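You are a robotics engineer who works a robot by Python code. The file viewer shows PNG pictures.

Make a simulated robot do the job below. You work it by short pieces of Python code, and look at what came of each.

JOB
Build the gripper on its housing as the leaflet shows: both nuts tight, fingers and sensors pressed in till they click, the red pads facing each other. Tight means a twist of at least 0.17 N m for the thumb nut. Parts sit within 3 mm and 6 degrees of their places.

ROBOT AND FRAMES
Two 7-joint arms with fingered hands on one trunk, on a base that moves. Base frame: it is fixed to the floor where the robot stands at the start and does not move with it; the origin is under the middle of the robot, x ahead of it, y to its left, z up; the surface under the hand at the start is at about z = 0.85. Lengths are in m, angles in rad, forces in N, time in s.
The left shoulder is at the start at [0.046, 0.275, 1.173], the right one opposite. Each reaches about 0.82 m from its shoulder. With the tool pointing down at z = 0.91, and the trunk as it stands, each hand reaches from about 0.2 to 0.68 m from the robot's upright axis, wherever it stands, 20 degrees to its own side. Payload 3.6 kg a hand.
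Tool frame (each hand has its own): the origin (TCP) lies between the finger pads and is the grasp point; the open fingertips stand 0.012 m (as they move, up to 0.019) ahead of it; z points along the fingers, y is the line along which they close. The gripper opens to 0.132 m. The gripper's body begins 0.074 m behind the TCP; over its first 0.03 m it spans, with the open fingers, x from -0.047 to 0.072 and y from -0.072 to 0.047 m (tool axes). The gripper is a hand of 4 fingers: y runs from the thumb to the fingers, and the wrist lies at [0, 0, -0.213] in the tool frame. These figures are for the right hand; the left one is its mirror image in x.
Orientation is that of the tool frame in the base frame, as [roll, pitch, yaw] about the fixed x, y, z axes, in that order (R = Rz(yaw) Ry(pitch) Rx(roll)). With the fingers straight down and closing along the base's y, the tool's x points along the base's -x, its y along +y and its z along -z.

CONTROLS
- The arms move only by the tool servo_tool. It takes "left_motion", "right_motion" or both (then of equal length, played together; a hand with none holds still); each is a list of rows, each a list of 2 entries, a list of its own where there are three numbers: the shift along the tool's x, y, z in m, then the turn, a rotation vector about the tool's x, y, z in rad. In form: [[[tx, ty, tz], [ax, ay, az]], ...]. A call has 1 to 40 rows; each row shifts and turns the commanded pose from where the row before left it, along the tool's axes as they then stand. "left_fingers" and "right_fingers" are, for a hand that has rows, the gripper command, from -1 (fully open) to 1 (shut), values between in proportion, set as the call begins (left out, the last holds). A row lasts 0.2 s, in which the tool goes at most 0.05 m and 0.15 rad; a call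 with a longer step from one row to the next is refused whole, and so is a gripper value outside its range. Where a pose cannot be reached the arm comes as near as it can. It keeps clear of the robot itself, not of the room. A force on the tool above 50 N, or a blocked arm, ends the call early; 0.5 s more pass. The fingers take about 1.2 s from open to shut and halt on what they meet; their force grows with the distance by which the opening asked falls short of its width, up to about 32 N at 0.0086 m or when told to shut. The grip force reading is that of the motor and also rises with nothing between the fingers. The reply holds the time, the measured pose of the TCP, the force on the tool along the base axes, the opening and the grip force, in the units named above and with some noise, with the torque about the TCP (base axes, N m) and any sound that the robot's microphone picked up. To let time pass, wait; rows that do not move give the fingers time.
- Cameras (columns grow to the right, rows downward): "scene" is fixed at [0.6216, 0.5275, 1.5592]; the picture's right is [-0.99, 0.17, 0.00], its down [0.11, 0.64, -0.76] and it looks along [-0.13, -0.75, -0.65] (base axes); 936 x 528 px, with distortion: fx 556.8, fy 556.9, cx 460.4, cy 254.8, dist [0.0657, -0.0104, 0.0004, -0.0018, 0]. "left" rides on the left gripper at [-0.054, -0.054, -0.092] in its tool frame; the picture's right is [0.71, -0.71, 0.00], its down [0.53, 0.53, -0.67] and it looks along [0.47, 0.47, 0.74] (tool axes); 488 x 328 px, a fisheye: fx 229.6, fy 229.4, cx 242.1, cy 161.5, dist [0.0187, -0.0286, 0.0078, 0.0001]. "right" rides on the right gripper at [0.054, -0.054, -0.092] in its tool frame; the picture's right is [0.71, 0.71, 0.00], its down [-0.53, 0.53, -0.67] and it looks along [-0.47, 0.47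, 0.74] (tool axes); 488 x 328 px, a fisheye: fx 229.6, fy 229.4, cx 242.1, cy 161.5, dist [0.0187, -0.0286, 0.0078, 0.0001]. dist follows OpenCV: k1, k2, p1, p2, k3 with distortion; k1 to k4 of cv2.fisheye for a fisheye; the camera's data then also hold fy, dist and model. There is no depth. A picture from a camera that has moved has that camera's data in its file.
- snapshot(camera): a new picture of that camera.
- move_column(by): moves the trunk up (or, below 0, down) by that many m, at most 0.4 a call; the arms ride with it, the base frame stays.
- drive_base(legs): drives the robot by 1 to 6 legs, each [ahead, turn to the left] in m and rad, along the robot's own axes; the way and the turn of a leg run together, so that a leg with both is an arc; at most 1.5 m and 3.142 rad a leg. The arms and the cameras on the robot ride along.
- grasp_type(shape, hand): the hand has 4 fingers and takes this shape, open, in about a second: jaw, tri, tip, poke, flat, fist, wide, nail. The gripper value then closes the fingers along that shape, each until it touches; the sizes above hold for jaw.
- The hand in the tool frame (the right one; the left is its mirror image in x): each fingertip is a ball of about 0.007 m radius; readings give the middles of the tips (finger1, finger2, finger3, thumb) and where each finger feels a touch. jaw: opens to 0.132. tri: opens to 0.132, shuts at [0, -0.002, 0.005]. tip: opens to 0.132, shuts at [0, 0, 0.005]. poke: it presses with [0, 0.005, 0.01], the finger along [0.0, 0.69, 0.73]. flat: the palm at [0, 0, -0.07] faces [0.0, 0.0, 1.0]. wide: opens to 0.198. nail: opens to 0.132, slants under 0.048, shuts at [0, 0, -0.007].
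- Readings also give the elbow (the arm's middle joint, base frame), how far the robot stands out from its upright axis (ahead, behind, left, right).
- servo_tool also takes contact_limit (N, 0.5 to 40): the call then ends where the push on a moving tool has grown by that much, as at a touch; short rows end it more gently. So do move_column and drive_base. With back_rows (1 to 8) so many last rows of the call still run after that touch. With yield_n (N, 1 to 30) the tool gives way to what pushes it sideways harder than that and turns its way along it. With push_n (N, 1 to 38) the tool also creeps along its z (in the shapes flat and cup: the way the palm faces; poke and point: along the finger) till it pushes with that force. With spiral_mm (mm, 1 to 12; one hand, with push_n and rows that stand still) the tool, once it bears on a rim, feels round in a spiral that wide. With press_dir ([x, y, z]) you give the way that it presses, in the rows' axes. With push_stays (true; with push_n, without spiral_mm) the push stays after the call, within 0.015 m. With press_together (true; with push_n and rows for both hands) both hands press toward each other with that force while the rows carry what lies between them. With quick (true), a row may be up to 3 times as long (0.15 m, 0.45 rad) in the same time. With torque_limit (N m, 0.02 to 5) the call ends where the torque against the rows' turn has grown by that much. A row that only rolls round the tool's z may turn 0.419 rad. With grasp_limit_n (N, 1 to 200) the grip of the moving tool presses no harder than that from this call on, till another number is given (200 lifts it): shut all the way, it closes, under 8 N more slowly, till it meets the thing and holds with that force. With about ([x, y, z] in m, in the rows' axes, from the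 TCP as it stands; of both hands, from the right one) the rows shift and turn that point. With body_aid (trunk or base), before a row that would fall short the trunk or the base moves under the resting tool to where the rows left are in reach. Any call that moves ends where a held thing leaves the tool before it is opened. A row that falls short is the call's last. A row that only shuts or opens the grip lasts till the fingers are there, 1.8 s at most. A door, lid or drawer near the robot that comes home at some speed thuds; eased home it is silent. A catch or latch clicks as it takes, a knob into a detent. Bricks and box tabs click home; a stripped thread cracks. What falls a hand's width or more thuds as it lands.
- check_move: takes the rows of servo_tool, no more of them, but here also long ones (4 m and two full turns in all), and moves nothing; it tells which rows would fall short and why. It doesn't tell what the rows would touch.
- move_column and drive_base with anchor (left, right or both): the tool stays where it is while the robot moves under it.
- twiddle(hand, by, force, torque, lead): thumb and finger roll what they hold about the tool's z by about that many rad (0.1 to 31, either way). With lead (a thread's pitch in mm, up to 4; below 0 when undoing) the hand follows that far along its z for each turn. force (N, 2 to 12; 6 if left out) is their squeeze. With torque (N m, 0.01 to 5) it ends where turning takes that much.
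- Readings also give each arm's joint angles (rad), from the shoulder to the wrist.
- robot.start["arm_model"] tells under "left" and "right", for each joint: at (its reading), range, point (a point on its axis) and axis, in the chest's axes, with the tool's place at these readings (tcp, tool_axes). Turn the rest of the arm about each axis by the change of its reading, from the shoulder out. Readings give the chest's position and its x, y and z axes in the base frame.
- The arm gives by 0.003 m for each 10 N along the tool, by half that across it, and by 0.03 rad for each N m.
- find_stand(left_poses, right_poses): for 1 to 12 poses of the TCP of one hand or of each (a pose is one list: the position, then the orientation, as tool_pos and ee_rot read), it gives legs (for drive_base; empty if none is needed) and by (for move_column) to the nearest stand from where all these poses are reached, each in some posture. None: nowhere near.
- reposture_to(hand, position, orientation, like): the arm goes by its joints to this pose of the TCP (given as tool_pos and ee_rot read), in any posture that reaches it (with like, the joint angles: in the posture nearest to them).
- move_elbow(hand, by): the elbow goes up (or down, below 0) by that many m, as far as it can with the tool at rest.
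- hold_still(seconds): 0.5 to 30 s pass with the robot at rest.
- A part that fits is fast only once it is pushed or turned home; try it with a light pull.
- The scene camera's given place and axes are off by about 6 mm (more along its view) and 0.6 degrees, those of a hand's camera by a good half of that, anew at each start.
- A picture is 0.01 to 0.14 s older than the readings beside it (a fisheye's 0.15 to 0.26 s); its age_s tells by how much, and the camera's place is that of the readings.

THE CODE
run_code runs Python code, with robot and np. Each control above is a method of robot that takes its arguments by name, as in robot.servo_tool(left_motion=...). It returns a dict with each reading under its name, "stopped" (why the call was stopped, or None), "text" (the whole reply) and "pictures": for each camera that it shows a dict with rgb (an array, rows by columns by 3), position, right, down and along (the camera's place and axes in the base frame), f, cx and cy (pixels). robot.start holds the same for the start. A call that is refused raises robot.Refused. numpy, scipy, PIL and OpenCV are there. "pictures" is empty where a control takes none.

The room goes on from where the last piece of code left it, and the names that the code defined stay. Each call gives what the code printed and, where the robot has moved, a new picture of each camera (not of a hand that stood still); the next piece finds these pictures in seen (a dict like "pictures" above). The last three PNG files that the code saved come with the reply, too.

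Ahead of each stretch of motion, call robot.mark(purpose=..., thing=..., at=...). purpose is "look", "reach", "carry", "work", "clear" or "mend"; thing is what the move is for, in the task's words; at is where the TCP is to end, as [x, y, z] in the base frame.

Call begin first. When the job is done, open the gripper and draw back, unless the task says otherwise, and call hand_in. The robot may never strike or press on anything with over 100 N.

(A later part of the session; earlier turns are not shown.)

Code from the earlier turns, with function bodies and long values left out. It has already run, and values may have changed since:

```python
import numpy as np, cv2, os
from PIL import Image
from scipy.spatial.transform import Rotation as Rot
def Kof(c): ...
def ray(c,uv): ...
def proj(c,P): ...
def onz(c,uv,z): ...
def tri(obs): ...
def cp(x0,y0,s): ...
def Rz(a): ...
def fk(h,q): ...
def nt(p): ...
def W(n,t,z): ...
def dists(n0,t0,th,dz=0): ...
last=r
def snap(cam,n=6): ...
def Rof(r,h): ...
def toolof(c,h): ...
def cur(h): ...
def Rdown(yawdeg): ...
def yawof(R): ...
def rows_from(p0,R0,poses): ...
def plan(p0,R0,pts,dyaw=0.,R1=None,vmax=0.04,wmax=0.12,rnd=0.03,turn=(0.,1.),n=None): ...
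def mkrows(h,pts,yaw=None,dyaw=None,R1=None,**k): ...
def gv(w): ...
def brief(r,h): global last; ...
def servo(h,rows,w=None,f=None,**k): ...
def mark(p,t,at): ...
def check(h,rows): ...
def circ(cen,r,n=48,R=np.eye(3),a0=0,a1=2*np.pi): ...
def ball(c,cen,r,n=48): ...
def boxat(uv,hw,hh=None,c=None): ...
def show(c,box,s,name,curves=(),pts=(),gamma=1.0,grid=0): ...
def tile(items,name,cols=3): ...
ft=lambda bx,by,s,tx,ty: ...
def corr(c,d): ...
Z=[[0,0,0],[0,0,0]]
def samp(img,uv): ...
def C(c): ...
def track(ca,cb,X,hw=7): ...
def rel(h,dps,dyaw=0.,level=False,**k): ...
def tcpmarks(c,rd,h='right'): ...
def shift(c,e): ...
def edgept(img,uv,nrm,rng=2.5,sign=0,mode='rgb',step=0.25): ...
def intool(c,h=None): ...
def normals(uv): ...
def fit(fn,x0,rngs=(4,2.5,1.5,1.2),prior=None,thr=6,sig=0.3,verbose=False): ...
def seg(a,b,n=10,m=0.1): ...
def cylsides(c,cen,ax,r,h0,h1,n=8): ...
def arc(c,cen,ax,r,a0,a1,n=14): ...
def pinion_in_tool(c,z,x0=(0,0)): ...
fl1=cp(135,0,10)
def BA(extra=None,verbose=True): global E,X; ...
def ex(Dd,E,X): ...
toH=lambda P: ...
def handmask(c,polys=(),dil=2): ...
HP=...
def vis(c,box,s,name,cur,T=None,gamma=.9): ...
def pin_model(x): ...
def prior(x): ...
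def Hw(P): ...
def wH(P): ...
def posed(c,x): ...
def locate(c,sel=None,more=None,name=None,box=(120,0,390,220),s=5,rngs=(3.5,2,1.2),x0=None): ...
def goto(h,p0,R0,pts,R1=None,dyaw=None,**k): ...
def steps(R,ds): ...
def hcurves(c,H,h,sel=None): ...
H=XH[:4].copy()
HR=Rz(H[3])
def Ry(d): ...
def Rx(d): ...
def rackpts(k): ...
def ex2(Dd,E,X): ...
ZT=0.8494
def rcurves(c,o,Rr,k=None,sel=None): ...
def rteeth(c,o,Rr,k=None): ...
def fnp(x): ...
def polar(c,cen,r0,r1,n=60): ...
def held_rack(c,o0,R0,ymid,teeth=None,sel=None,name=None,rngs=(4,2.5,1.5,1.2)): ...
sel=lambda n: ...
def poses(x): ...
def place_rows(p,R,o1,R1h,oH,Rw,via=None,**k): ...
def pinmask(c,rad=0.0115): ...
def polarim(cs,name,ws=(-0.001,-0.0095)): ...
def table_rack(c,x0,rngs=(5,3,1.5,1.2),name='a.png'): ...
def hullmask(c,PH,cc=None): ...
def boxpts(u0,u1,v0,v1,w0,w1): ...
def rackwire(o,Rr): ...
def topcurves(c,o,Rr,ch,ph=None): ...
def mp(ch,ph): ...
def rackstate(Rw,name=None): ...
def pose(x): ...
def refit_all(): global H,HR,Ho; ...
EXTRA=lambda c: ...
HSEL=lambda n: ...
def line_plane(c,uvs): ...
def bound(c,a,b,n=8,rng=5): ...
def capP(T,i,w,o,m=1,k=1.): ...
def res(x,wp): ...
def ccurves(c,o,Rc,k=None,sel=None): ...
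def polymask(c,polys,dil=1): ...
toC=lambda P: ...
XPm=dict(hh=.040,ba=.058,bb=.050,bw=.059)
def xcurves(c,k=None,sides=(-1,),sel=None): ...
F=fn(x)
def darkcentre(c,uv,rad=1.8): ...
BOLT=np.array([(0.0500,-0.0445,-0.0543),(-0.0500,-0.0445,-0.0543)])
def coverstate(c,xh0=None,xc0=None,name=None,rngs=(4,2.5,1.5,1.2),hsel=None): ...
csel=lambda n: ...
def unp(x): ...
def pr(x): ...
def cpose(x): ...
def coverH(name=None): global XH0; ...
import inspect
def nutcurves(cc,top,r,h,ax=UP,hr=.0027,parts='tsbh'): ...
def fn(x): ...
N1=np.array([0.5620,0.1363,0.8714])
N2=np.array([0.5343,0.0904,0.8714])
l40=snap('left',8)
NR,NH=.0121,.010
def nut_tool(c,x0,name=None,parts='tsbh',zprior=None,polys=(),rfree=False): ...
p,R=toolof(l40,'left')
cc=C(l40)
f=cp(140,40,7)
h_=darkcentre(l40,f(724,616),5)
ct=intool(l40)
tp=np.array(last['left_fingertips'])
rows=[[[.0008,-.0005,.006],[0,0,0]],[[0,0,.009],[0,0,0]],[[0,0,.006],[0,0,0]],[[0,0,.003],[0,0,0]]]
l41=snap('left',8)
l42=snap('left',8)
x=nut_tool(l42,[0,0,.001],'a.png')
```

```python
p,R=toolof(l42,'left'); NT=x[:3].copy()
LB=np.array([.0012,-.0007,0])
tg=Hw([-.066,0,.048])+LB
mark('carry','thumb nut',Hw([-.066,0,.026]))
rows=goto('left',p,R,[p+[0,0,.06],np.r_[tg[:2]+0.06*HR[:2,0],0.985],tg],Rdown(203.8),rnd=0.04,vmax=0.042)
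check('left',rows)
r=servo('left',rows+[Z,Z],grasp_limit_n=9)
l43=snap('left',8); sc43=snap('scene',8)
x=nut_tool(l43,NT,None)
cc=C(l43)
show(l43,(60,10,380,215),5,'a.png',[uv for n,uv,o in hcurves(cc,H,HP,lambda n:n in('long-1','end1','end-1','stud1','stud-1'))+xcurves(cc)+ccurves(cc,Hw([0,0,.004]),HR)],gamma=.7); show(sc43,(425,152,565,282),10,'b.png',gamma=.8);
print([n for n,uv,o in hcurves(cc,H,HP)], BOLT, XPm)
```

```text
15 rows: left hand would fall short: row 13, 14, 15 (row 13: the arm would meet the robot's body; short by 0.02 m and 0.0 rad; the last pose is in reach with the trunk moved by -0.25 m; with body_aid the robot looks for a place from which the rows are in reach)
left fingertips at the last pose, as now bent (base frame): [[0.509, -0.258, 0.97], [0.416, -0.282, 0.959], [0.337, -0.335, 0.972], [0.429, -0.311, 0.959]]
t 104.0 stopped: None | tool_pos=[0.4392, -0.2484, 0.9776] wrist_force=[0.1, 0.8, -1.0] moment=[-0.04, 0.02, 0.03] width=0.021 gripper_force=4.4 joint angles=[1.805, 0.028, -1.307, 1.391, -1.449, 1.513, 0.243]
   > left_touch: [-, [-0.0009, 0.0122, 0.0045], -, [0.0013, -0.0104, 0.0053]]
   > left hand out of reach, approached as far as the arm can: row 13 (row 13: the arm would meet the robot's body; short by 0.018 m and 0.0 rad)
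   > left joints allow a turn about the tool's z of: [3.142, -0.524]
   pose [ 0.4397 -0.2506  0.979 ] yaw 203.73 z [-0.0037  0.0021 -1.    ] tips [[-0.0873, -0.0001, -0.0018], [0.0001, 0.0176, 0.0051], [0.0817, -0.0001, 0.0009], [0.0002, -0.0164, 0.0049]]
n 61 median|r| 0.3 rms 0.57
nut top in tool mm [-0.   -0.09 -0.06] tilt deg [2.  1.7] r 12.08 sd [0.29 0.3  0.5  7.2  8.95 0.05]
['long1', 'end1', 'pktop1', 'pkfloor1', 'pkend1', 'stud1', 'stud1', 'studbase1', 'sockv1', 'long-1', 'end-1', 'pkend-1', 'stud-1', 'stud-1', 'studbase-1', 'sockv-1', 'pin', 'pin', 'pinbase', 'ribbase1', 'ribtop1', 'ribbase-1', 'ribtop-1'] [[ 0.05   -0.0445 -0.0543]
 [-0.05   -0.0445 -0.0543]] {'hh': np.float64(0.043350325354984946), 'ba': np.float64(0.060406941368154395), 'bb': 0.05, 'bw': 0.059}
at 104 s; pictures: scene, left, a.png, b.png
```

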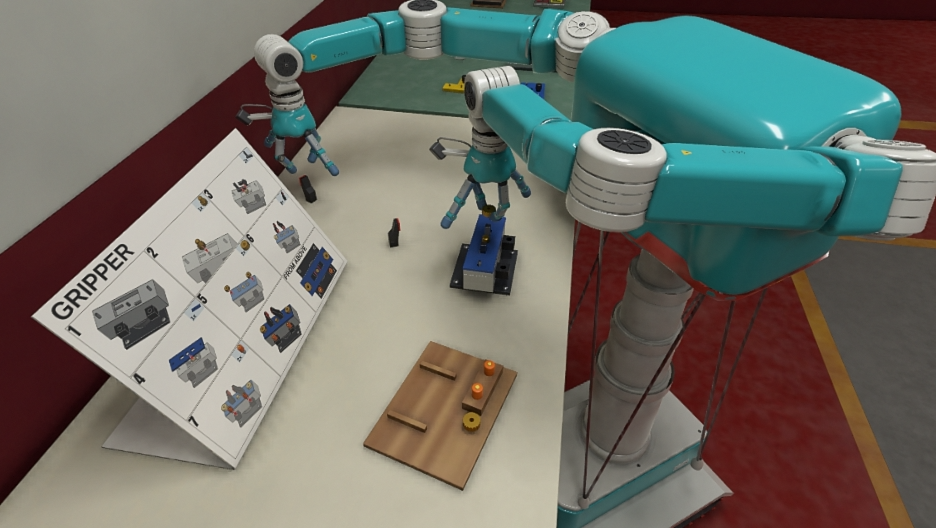

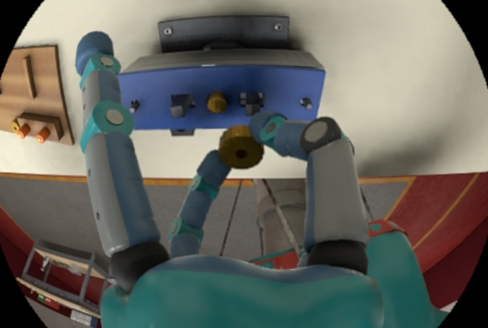

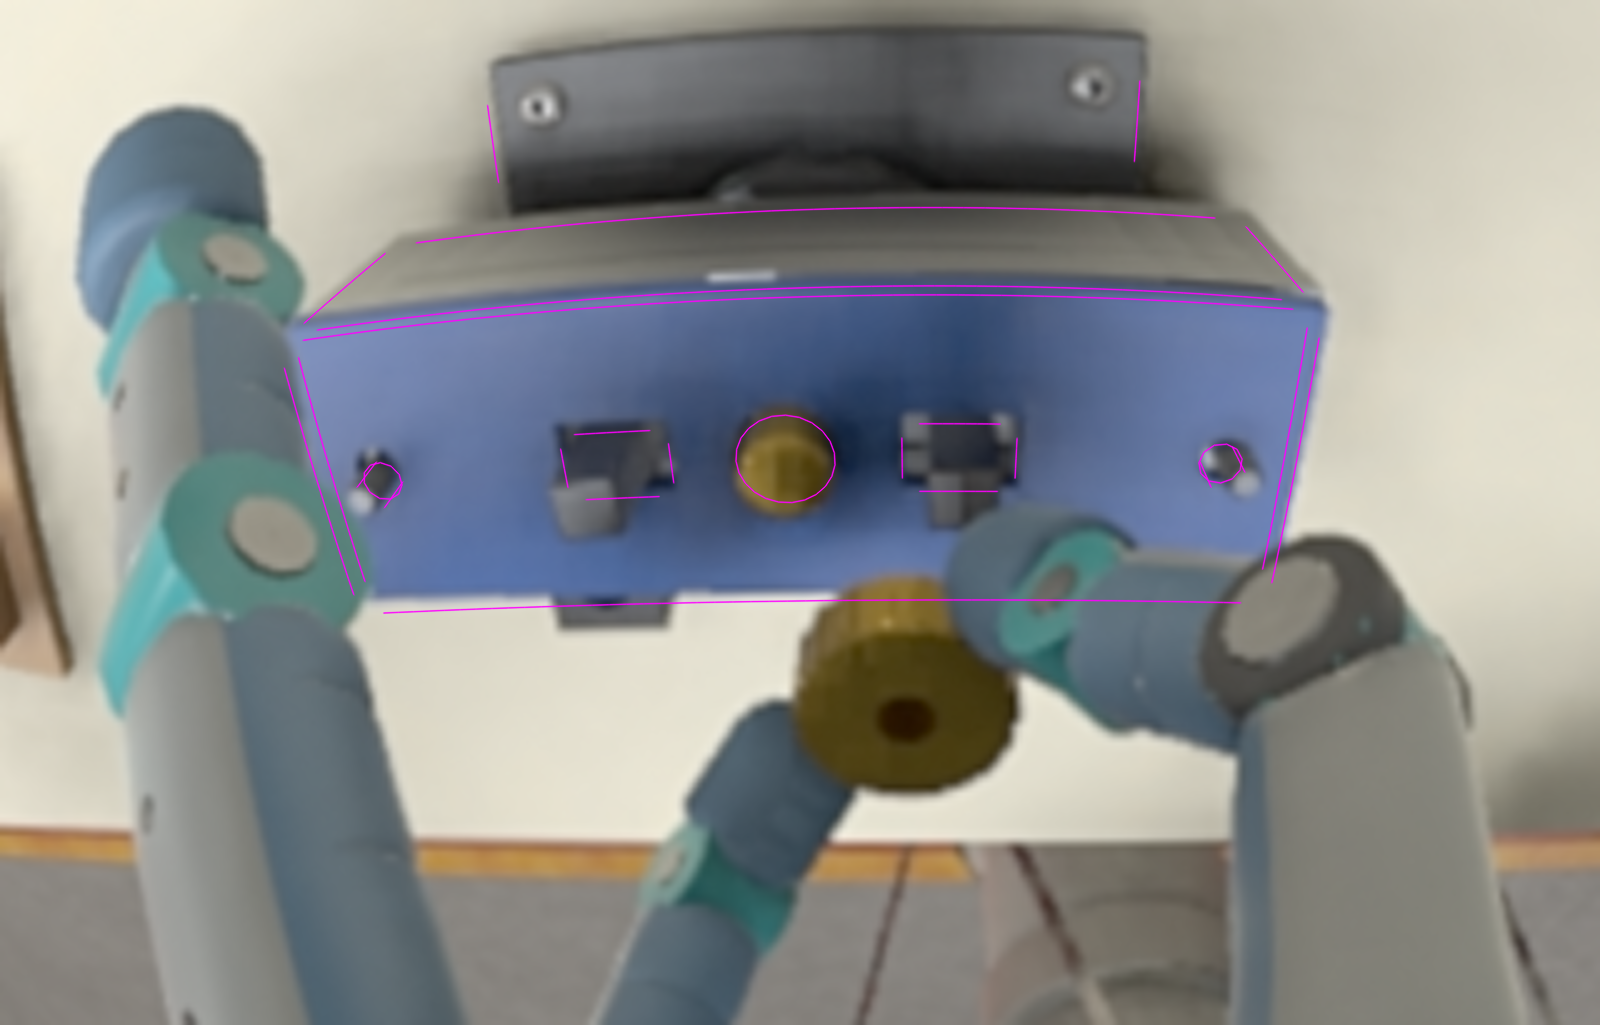

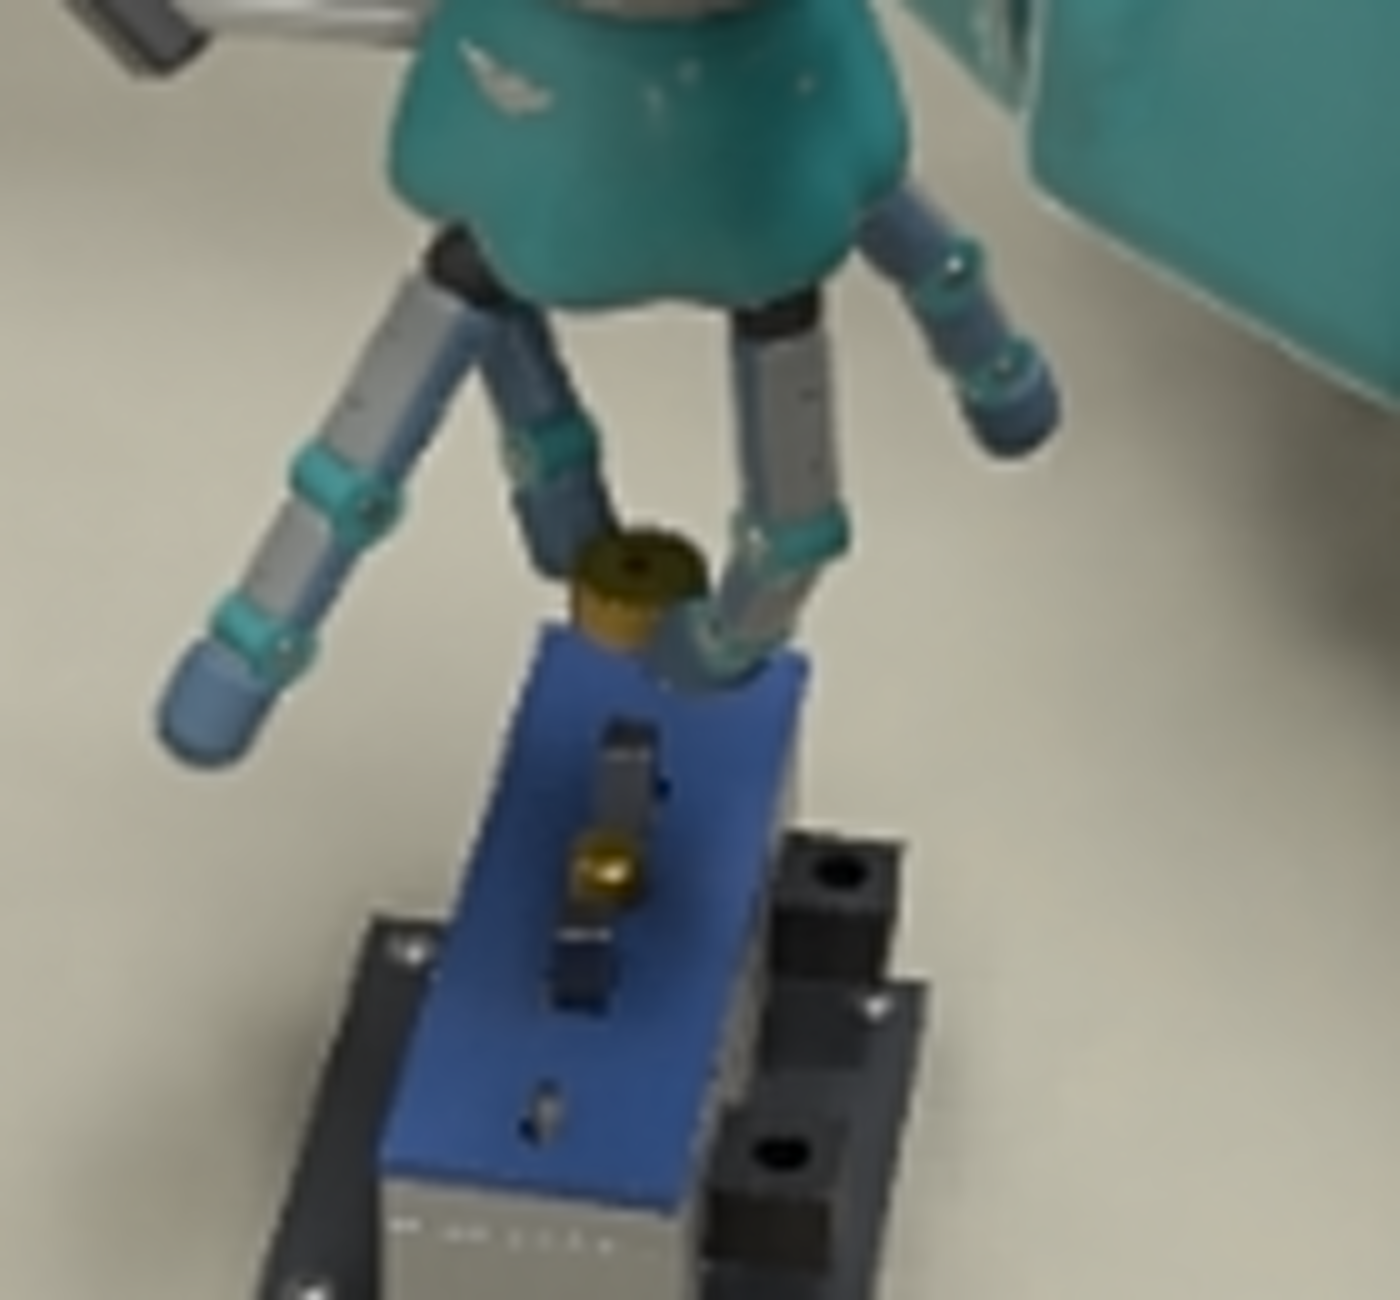

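```python
def pose6(p,yaw): return [float(v) for v in p]+[float(v) for v in Rot.from_matrix(Rdown(yaw)).as_euler('xyz')]
S1=np.array([0.5183,0.0539,0.8922]); S2=np.array([0.4926,0.0169,0.8926])
F1=np.array([0.6076,-0.3395,ZT+.028]); F2=np.array([0.7693,-0.5236,ZT+.028])
LP=[pose6(Hw([-.066,0,.018]),203.8),pose6(Hw([-.066,0,.05]),203.8),pose6(Hw([.066,0,.018]),203.8),pose6(N2,213),pose6(S1,213),pose6(S2,213),pose6(Hw([-.04,.037,0]),203.8),pose6(Hw([.04,.037,0]),203.8),pose6(Hw([-.04,.037,.05]),203.8)]
RP=[pose6(F1,365.5),pose6(F2,314.5),pose6(F2+[0,0,.07],314.5),pose6(Hw([-.026,0,.03]),428.8),pose6(Hw([.026,0,.03]),428.8),pose6(Hw([.026,0,.08]),428.8)]
for kw in (dict(left_poses=LP,right_poses=RP),dict(left_poses=LP),dict(left_poses=LP[:2]),dict(left_poses=LP[6:7]),dict(left_poses=LP[7:8]),dict(right_poses=[pose6(N2,y) for y in (395,)]),dict(right_poses=[pose6(S2,395),pose6(Hw([-.04,.037,0]),383)])):
    r=robot.find_stand(**kw); print(list(kw),r['text'])
print(last['text'])
```

```text
['left_poses', 'right_poses'] legs: None
by: None
['left_poses'] legs: [[0.0, -1.571], [0.075, 0.0], [0.0, 1.571]]
by: 0.0
['left_poses'] legs: [[0.0, -1.571], [0.075, 0.0], [0.0, 1.571]]
by: 0.0
['left_poses'] legs: []
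by: 0.0
['left_poses'] legs: []
by: 0.0
['right_poses'] legs: [[0.0, 0.785], [0.1061, 0.0], [0.0, -0.524]]
by: 0.0
['right_poses'] legs: [[0.0, -1.571], [-0.15, 0.0], [0.0, 1.571]]
by: 0.0
clock: 104.0
left_tool_pos: [0.4392, -0.2484, 0.9776]
left_ee_rot: [3.139, -0.002, -2.729]
left_wrist_force: [0.1, 0.8, -1.0]
left_moment: [-0.04, 0.02, 0.03]
left_width: 0.021
left_gripper_force: 4.4
left_shape: tip
left_fingertips: [[-0.0873, -0.0001, -0.0018], [0.0001, 0.0176, 0.0051], [0.0817, -0.0001, 0.0009], [0.0002, -0.0164, 0.0049]]
left_touch: [-, [-0.0009, 0.0122, 0.0045], -, [0.0013, -0.0104, 0.0053]]
left_joint angles: [1.805, 0.028, -1.307, 1.391, -1.449, 1.513, 0.243]
left_elbow: [0.3591, 0.0312, 1.208]
left hand out of reach, approached as far as the arm can: row 13 (row 13: the arm would meet the robot's body; short by 0.018 m and 0.0 rad)
right_tool_pos: [0.7721, -0.5219, 0.9461]
right_ee_rot: [-3.138, -0.003, -0.79]
right_wrist_force: [-0.1, 0.9, 0.0]
right_moment: [0.0, -0.04, 0.01]
right_width: 0.0331
right_gripper_force: 0.1
right_shape: tip
right_fingertips: [[0.0952, 0.0, -0.0103], [0.0, 0.0236, 0.0068], [-0.0959, 0.0002, -0.0089], [0.0004, -0.0227, 0.0056]]
right_joint angles: [1.246, 1.162, -1.14, 1.018, -1.55, 1.545, -0.354]
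right_elbow: [0.4947, -0.6135, 1.1672]
left joints allow a turn about the tool's z of: [3.142, -0.524]
trunk travel left (down, up): [-0.429, 0.247]
robot x, y, heading: [0.0925, -0.2132, 0.311]
stands out: [0.653, 0.253, 0.356, 0.6]
chest position: [0.0979, -0.2113, 1.1513]
chest axes: [[0.9509, 0.3083, -0.0285], [-0.3084, 0.9513, -0.0001], [0.0271, 0.0089, 0.9996]]
at 104 s; pictures: scene
```

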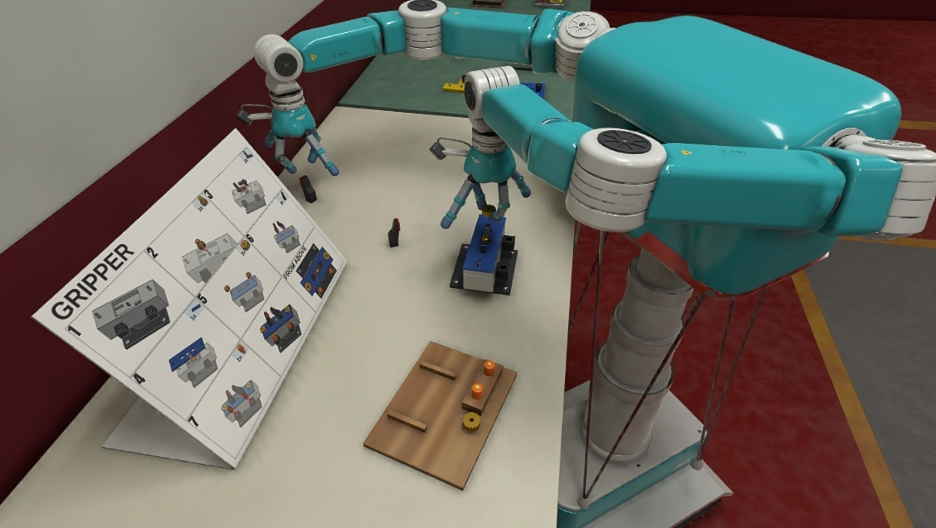

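```python
r44=snap('right',10); sc44=snap('scene',10)
Image.fromarray(r44['rgb']).resize((1464,984),Image.BICUBIC).save('c.png')
cc=C(r44); uv=proj(cc,F2); print(uv,toolof(r44,'right'))
show(r44,(int(uv[0])-50,int(uv[1])-45,int(uv[0])+50,int(uv[1])+65),12,'a.png',gamma=.55)
cs=C(sc44); items=[]
for P in (F1,F2):
    uv=proj(cs,P); items.append((sc44,(int(uv[0])-20,int(uv[1])-25,int(uv[0])+20,int(uv[1])+25),18,[],(),.5))
tile(items,'b.png',2)
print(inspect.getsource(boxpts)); print([k for k in ('fnp','xp','fl1','fl2','fh','F') ]); print(F, fl1 if isinstance(fl1,np.ndarray) else None)
```

```text
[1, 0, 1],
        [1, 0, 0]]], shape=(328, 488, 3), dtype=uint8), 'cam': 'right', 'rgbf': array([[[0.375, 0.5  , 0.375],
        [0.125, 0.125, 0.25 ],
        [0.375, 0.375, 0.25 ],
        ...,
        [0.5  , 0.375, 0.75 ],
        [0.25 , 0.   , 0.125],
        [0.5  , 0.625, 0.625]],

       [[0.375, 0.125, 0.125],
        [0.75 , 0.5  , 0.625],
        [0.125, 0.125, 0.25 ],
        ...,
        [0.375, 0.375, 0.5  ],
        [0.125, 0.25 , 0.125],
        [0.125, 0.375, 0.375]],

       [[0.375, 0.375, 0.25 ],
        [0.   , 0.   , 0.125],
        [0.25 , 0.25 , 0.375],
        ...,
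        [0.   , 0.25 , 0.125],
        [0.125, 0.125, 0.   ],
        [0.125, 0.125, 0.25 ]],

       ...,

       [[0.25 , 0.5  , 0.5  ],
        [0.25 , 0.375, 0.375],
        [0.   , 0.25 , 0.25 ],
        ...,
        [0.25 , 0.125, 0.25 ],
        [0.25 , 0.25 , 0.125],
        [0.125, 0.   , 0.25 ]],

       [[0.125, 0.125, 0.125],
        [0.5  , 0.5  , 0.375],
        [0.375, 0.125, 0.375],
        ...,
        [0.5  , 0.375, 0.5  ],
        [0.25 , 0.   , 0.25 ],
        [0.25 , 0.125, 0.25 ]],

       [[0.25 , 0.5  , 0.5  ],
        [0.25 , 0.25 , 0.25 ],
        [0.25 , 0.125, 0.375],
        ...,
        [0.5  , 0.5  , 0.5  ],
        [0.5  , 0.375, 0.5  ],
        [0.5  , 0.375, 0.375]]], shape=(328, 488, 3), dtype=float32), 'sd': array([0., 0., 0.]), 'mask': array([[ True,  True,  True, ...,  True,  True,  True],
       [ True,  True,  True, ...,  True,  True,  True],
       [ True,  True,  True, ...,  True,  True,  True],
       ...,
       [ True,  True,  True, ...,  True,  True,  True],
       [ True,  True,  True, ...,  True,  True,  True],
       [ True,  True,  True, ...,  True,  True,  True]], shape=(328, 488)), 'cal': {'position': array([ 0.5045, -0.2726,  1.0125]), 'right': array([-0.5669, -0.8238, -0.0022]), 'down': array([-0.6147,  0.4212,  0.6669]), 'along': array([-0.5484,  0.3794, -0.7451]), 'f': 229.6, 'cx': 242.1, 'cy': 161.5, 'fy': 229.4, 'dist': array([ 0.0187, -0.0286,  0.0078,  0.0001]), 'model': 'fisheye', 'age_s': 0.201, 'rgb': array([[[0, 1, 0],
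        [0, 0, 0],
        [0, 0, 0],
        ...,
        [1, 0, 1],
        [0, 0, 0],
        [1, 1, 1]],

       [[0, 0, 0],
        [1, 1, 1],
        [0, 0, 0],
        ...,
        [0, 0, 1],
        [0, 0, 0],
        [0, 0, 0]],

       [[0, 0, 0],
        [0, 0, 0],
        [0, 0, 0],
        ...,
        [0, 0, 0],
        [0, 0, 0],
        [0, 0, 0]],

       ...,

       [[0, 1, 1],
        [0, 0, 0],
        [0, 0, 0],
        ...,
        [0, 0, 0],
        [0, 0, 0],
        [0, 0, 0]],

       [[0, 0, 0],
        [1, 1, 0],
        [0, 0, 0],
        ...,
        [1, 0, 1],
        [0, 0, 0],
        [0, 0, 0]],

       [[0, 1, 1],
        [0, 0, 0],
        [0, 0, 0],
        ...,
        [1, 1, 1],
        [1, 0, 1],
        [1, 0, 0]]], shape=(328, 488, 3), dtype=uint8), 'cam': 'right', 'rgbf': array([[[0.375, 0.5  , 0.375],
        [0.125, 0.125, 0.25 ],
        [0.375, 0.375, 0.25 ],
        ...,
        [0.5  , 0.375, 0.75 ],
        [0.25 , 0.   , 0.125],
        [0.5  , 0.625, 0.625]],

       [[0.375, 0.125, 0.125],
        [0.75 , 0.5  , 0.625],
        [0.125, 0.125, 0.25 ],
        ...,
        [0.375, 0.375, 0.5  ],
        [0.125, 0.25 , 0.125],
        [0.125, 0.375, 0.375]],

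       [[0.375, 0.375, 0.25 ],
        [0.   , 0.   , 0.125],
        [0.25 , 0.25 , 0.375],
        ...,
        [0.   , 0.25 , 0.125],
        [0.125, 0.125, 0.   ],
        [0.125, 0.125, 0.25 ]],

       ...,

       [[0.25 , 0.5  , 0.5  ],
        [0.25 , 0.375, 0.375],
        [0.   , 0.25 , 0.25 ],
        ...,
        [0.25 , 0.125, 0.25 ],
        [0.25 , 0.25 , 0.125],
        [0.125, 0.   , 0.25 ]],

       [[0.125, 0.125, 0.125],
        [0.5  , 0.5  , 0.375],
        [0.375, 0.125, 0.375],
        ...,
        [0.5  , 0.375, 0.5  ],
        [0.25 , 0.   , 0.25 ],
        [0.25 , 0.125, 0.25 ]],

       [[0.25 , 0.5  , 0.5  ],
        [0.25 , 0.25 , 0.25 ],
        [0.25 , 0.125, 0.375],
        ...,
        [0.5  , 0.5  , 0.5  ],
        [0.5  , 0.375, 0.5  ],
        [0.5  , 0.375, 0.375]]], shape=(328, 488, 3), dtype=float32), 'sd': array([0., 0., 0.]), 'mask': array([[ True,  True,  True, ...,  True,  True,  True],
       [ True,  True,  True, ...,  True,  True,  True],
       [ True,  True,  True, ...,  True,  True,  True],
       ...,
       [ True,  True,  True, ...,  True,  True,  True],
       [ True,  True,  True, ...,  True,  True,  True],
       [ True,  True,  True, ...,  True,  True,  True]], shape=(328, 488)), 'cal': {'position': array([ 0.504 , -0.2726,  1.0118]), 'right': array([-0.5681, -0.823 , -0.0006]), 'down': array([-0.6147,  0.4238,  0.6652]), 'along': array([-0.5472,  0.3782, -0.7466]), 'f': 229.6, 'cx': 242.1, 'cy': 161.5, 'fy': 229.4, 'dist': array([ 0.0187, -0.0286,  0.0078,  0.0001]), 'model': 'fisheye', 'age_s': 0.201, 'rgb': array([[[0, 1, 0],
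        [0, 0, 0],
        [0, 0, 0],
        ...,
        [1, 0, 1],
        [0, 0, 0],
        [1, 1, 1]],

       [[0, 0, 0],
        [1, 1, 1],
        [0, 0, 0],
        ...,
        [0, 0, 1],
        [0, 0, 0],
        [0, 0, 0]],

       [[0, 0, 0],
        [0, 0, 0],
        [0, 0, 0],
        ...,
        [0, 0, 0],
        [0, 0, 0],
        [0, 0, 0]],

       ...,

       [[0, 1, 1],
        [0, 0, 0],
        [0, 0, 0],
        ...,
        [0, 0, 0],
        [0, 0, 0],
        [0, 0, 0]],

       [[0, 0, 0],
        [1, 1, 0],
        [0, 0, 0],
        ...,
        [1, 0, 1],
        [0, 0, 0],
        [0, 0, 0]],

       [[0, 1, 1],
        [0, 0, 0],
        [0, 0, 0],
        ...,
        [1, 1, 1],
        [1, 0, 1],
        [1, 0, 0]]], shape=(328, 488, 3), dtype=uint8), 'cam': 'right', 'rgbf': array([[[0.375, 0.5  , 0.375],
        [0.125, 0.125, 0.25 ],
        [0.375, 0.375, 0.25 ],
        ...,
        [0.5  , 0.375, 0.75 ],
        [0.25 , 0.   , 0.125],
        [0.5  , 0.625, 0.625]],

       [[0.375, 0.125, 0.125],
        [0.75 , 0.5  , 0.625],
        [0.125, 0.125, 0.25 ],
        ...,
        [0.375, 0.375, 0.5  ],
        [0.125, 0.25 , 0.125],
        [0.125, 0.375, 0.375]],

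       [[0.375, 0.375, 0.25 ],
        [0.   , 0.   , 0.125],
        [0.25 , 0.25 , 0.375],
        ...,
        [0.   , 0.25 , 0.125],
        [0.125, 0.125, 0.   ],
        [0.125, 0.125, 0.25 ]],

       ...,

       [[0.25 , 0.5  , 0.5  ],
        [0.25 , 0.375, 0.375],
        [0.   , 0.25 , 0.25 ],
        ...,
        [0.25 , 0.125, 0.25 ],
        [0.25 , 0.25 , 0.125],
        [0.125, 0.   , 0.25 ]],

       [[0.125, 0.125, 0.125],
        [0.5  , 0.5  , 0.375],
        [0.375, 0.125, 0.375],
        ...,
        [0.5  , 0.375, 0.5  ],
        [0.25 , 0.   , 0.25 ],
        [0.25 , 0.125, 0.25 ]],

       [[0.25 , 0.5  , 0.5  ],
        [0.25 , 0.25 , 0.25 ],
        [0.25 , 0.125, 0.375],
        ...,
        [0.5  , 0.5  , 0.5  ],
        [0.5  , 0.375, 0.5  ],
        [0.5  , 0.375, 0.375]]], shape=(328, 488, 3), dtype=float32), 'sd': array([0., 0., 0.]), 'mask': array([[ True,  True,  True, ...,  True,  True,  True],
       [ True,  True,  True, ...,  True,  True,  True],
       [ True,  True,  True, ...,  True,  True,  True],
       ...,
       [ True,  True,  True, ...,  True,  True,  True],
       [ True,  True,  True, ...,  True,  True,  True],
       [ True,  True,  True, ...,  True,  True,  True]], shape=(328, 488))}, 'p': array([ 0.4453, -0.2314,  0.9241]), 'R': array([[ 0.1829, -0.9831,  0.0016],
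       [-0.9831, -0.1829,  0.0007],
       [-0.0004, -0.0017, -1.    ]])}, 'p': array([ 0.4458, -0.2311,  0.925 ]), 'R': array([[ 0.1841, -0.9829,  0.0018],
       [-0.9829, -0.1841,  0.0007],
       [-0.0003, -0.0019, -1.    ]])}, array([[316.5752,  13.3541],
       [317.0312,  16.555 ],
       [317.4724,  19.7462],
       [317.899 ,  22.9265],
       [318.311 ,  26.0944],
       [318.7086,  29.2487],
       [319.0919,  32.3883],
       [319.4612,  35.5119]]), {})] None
at 104 s; pictures: c.png, a.png, b.png
```

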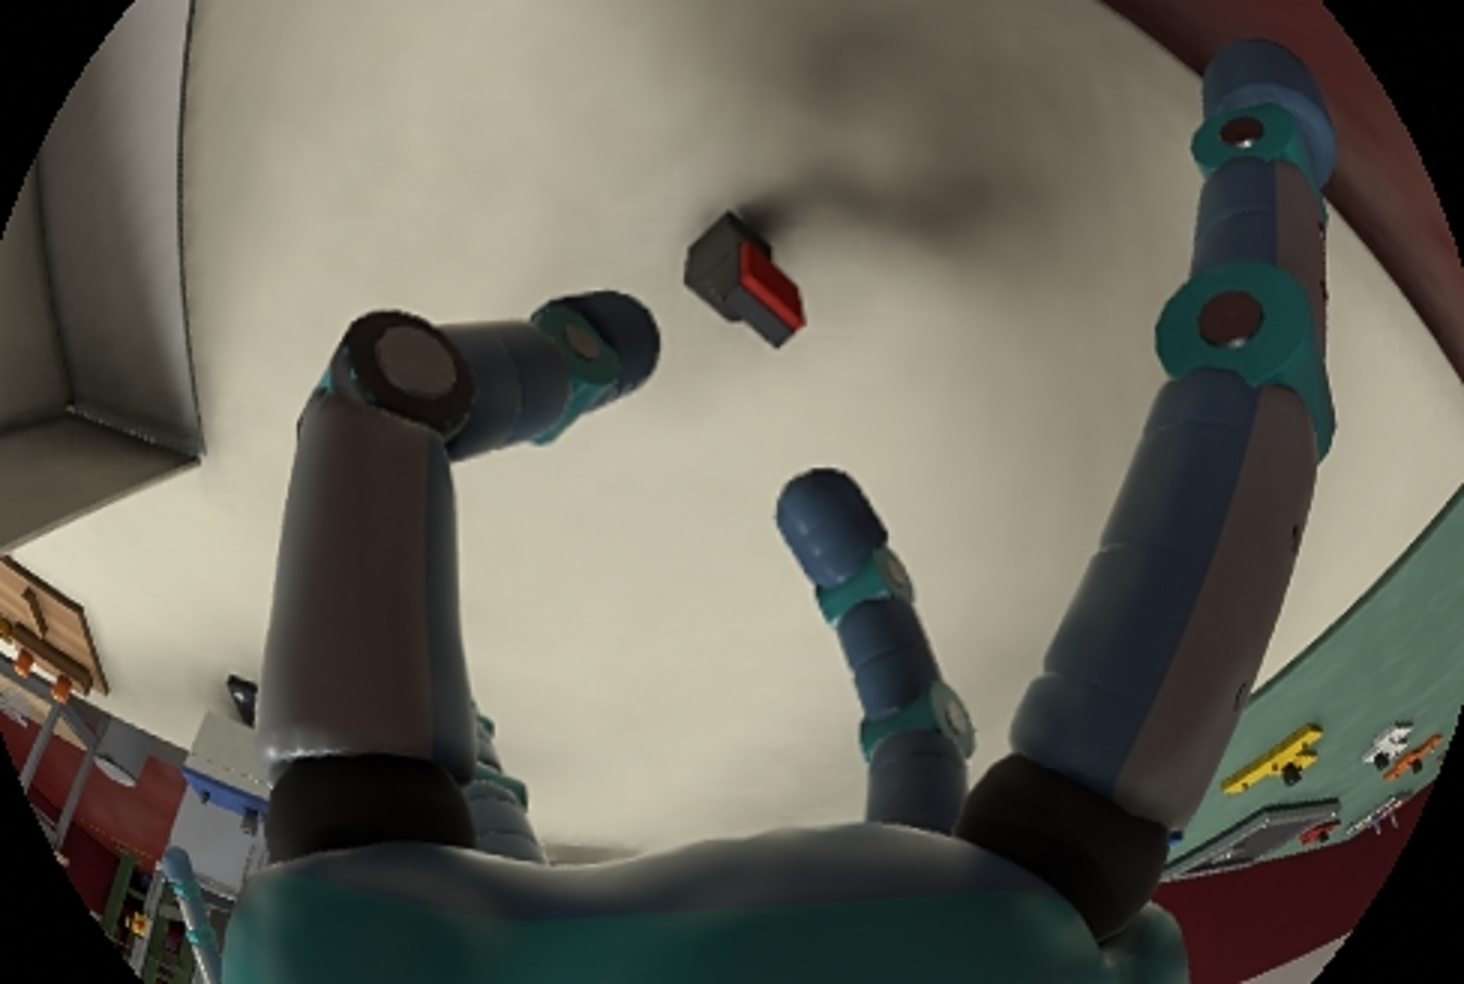

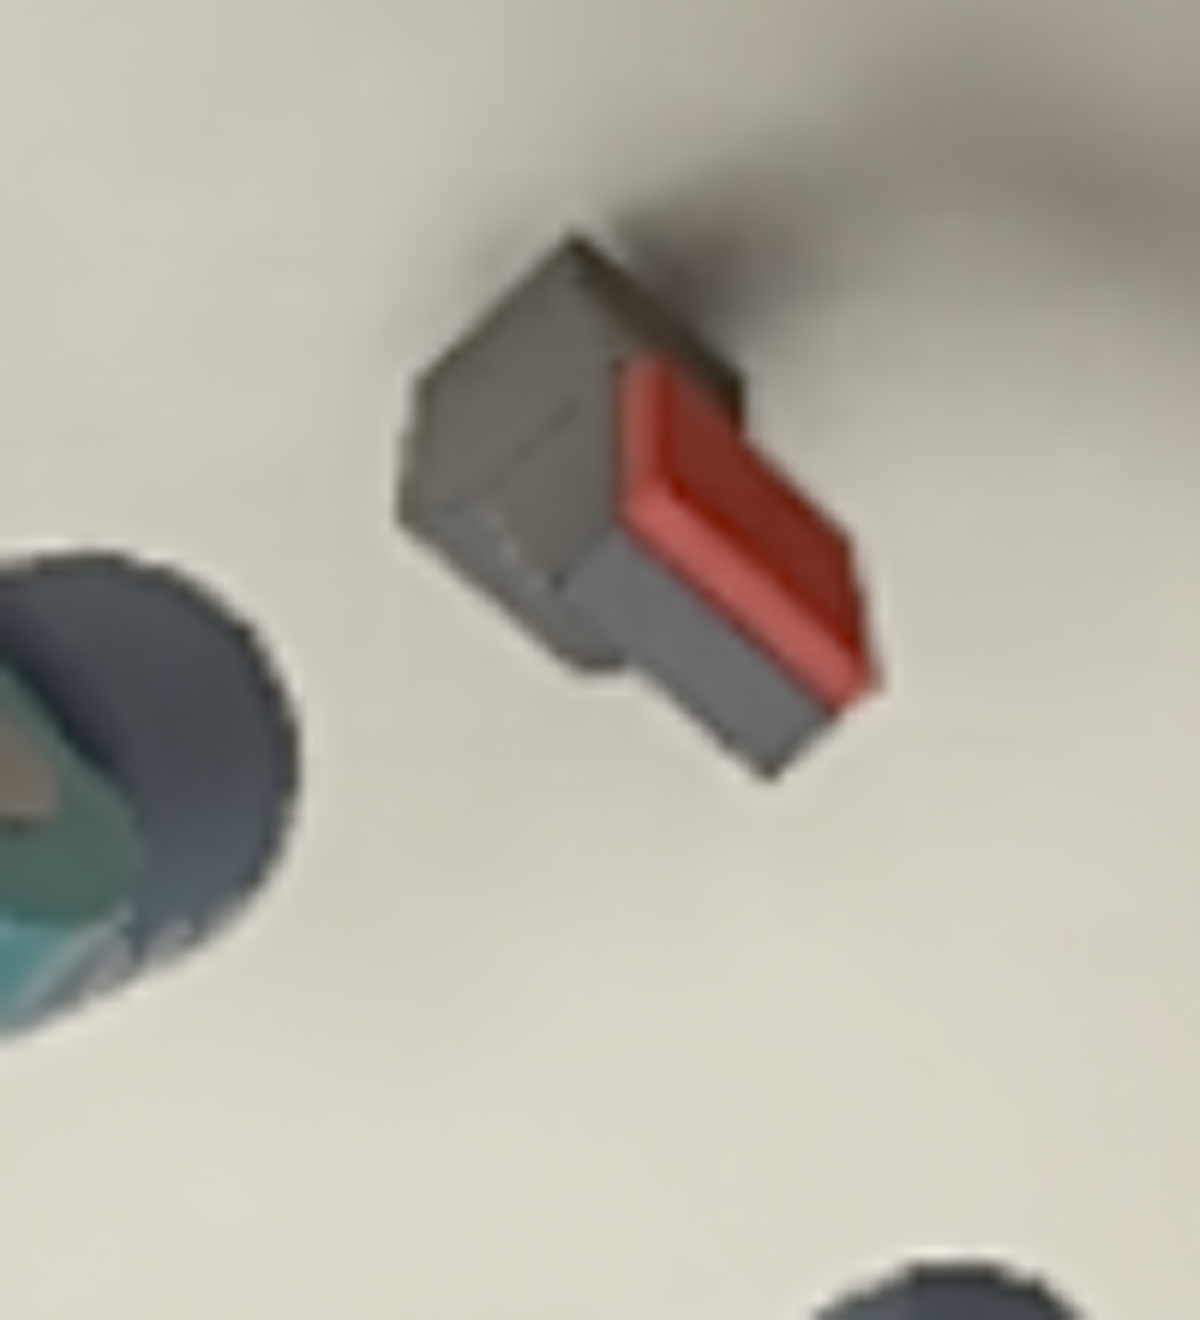

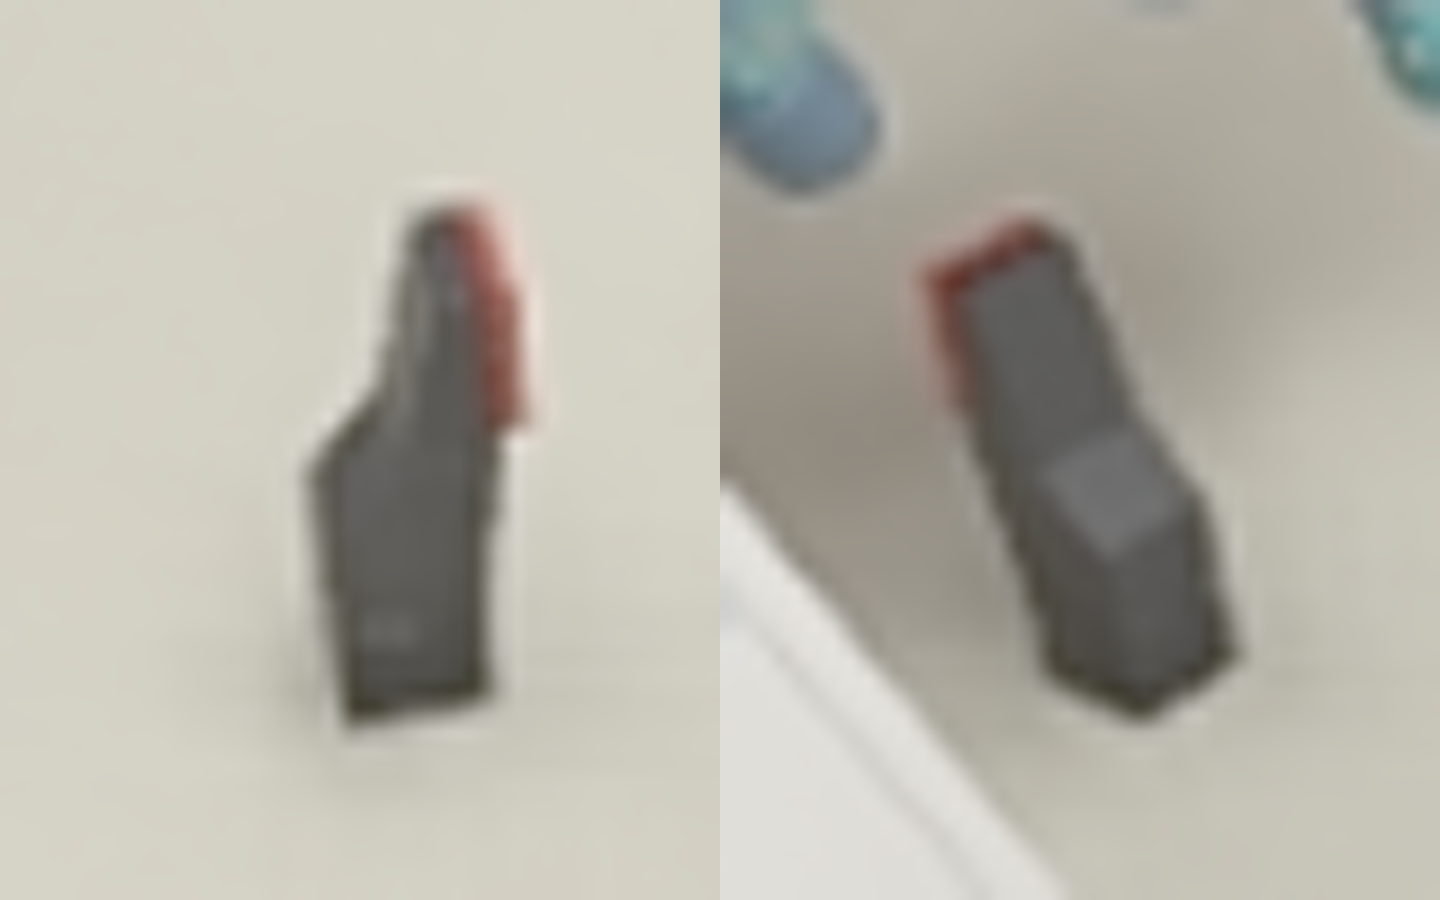

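```python
from scipy.spatial import ConvexHull
FP=dict(a=.008,b=.008,hs=.023,x1=.001,h1=.034,x2=.007,ht=.056,xf=.012,h2=.033,xp=.015,p0=.036,p1=.055,pb=.0075)
def fshape(k):
    prof=[(-k['a'],0),(-k['a'],k['hs']),(k['x1'],k['h1']),(k['x2'],k['ht']),(k['xf'],k['ht']),(k['xf'],k['h2']),(k['a'],k['hs']),(k['a'],0)]
    pad=[(k['xf'],k['p0']),(k['xf'],k['p1']),(k['xp'],k['p1']),(k['xp'],k['p0'])]
    E=[]
    for nm,pf,b in (('body',prof,k['b']),('pad',pad,k['pb'])):
        for i,(q0,q1) in enumerate(zip(pf,pf[1:]+pf[:1])):
            for s in (1,-1): E.append((f'{nm}{i}s{s}',(q0[0],s*b,q0[1]),(q1[0],s*b,q1[1])))
            E.append((f'{nm}{i}x',(q0[0],-b,q0[1]),(q0[0],b,q0[1])))
    ext=lambda pf,b:np.array([(x,s*b,z) for x,z in pf for s in (1,-1)])
    pieces=[ext([prof[i] for i in idx],k['b']) for idx in ((0,1,6,7),(1,2,5,6),(2,3,4,5))]+[ext(pad,k['pb'])]
    return E,pieces
def visible(cam,P,eqs):
    d=P-cam; L=np.linalg.norm(d,axis=1); ok=np.ones(len(P),bool)
    for eq in eqs:
        den=d@eq[:,:3].T; num=-(eq[:,:3]@cam+eq[:,3]+0.00012)[None,:]
        with np.errstate(divide='ignore',invalid='ignore'): t=num/den
        t0=np.where(den<0,t,-np.inf).max(1); t1=np.where(den>0,t,np.inf).min(1)
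        ok&=~((t0<t1)&(t0<1)&(t1>0))
    return ok
FN={n:max(3,int(np.linalg.norm(np.subtract(a,b))/.002)) for n,a,b in fshape(FP)[0]}
def fvis(cc,o,Rp,k=None):
    E,pc=fshape(k or FP); eqs=[ConvexHull(p).equations for p in pc]; cl=Rp.T@(cc['position']-o); out={}
    for n,a,b in E:
        v=visible(cl,seg(a,b,FN[n],.12),eqs)
        if v.any() and n not in ('body6x','body5x','pad0x'): out[n]=v
    return out
def fcurves(cc,o,Rp,V,k=None,thr=8):
    E=[e for e in fshape(k or FP)[0] if e[0] in V]; Ps=[seg(a,b,FN[n],.12) for n,a,b in E]
    uv=proj(cc,np.concatenate(Ps)@Rp.T+o); out=[]; i=0
    for (n,a,b),P in zip(E,Ps):
        out.append((n,uv[i:i+len(P)],dict(w=V[n]*1.,thr=thr))); i+=len(P)
    return out
def fdraw(cv): return [uv[o['w']>0] for n,uv,o in cv if (o['w']>0).sum()>1]
f=cp(int(proj(C(r44),F2)[0])-50,int(proj(C(r44),F2)[1])-45,12)
cc=C(r44); cs=C(sc44)
print('base corners',[np.round(onz(cc,f(*q),ZT),4) for q in ((575,232),(415,378),(746,380))])
items=[]
for c,cx,o,yw,half,s in ((r44,cc,F2,314.5,30,12),(sc44,cs,F2,314.5,22,16),(sc44,cs,F1,185.5,22,16)):
    o=np.r_[o[:2],ZT]; Rp=Rz(np.radians(yw)); uv=proj(cx,o+[0,0,.028]).astype(int)
    items.append((c,(uv[0]-half+8,uv[1]-half,uv[0]+half-4,uv[1]+half),s*.9,fdraw(fcurves(cx,o,Rp,fvis(cx,o,Rp))),(),.5))
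tile(items,'a.png',3)
```

```text
base corners [array([ 0.7806, -0.5217,  0.8494]), array([ 0.7697, -0.5103,  0.8494]), array([ 0.7694, -0.5338,  0.8494])]
at 104 s; pictures: a.png
```

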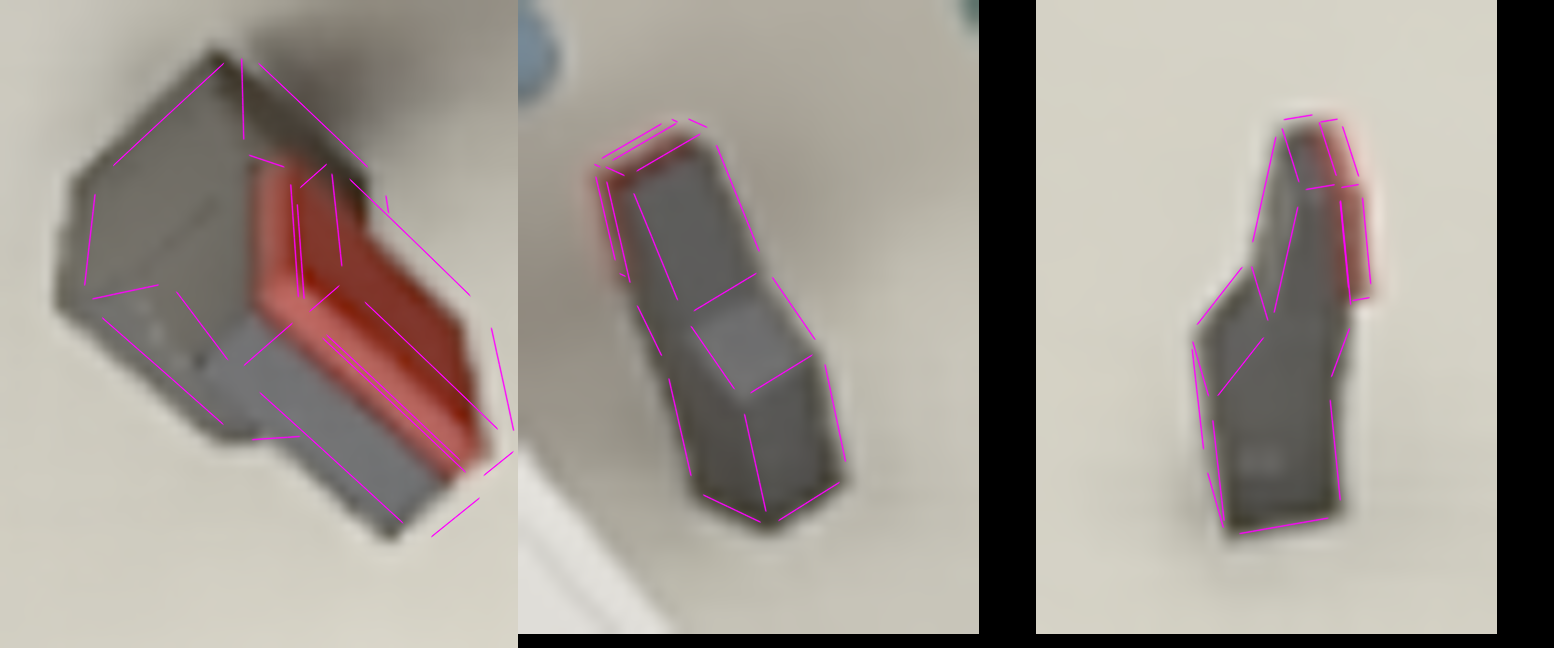

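```python
KS=list(FP.keys()); k0=np.array([FP[k] for k in KS])
r44.pop('mask',None); sc44.pop('mask',None)
def setup(x):
    cc=C(r44); cc['position']=cc['position']+x[6:9]
    return [(r44,cc,np.r_[x[0:2],ZT],Rz(x[2])),(sc44,cs,np.r_[x[0:2],ZT],Rz(x[2])),(sc44,cs,np.r_[x[3:5],ZT],Rz(x[5]))],dict(zip(KS,x[9:]))
x=np.r_[F2[:2],np.radians(314.5),F1[:2],np.radians(185.5),-.0008,-.0015,0,k0]
for rngs in ((3,2),(1.5,1.2)):
    S_,k=setup(x); Vs=[fvis(cx,o,Rp,k) for c,cx,o,Rp in S_]
    def fn(x):
        S_,k=setup(x); return [(c,uv,o_) for (c,cx,o,Rp),V in zip(S_,Vs) for n,uv,o_ in fcurves(cx,o,Rp,V,k)]
    x,sd,T=fit(fn,x,rngs=rngs,prior=lambda x:np.r_[x[6:9]/0.0012,(x[9:]-k0)/0.001],verbose=True)
print(np.round(x[[0,1,3,4,6,7,8]]*1000,1),np.degrees(x[[2,5]]),np.degrees(sd[[2,5]])); S_,k=setup(x); print({a:round(float(b)*1000,1) for a,b in k.items()})
items=[]
for (c,cx,o,Rp),V,half,s in zip(S_,Vs,(30,22,22),(12,16,16)):
    uv=proj(cx,o+[0,0,.028]).astype(int); items.append((c,(uv[0]-half+8,uv[1]-half,uv[0]+half-4,uv[1]+half),s*.9,fdraw(fcurves(cx,o,Rp,V,k)),(),.5))
tile(items,'a.png',3); xF=x
p,R=toolof(r44,'right'); p=p+x[6:9]; print('tool',p,yawof(R),'base centre in tool',R.T@(S_[0][2]-p))
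```

```text
n 448 median|r| 0.17 rms 0.62
n 465 median|r| 0.14 rms 0.4
[ 769.4 -520.6  607.1 -338.8    0.     1.2    0.1] [315.7787 184.9398] [0.2249 0.5836]
{'a': 8.4, 'b': 8.2, 'hs': 23.9, 'x1': 0.5, 'h1': 33.1, 'x2': 6.3, 'ht': 55.8, 'xf': 12.5, 'h2': 33.6, 'xp': 14.7, 'p0': 36.4, 'p1': 55.4, 'pb': 8.4}
tool [ 0.772  -0.5196  0.9467] 314.7561839828563 base centre in tool [-0.0013  0.0029  0.0973]
at 104 s; pictures: a.png
```

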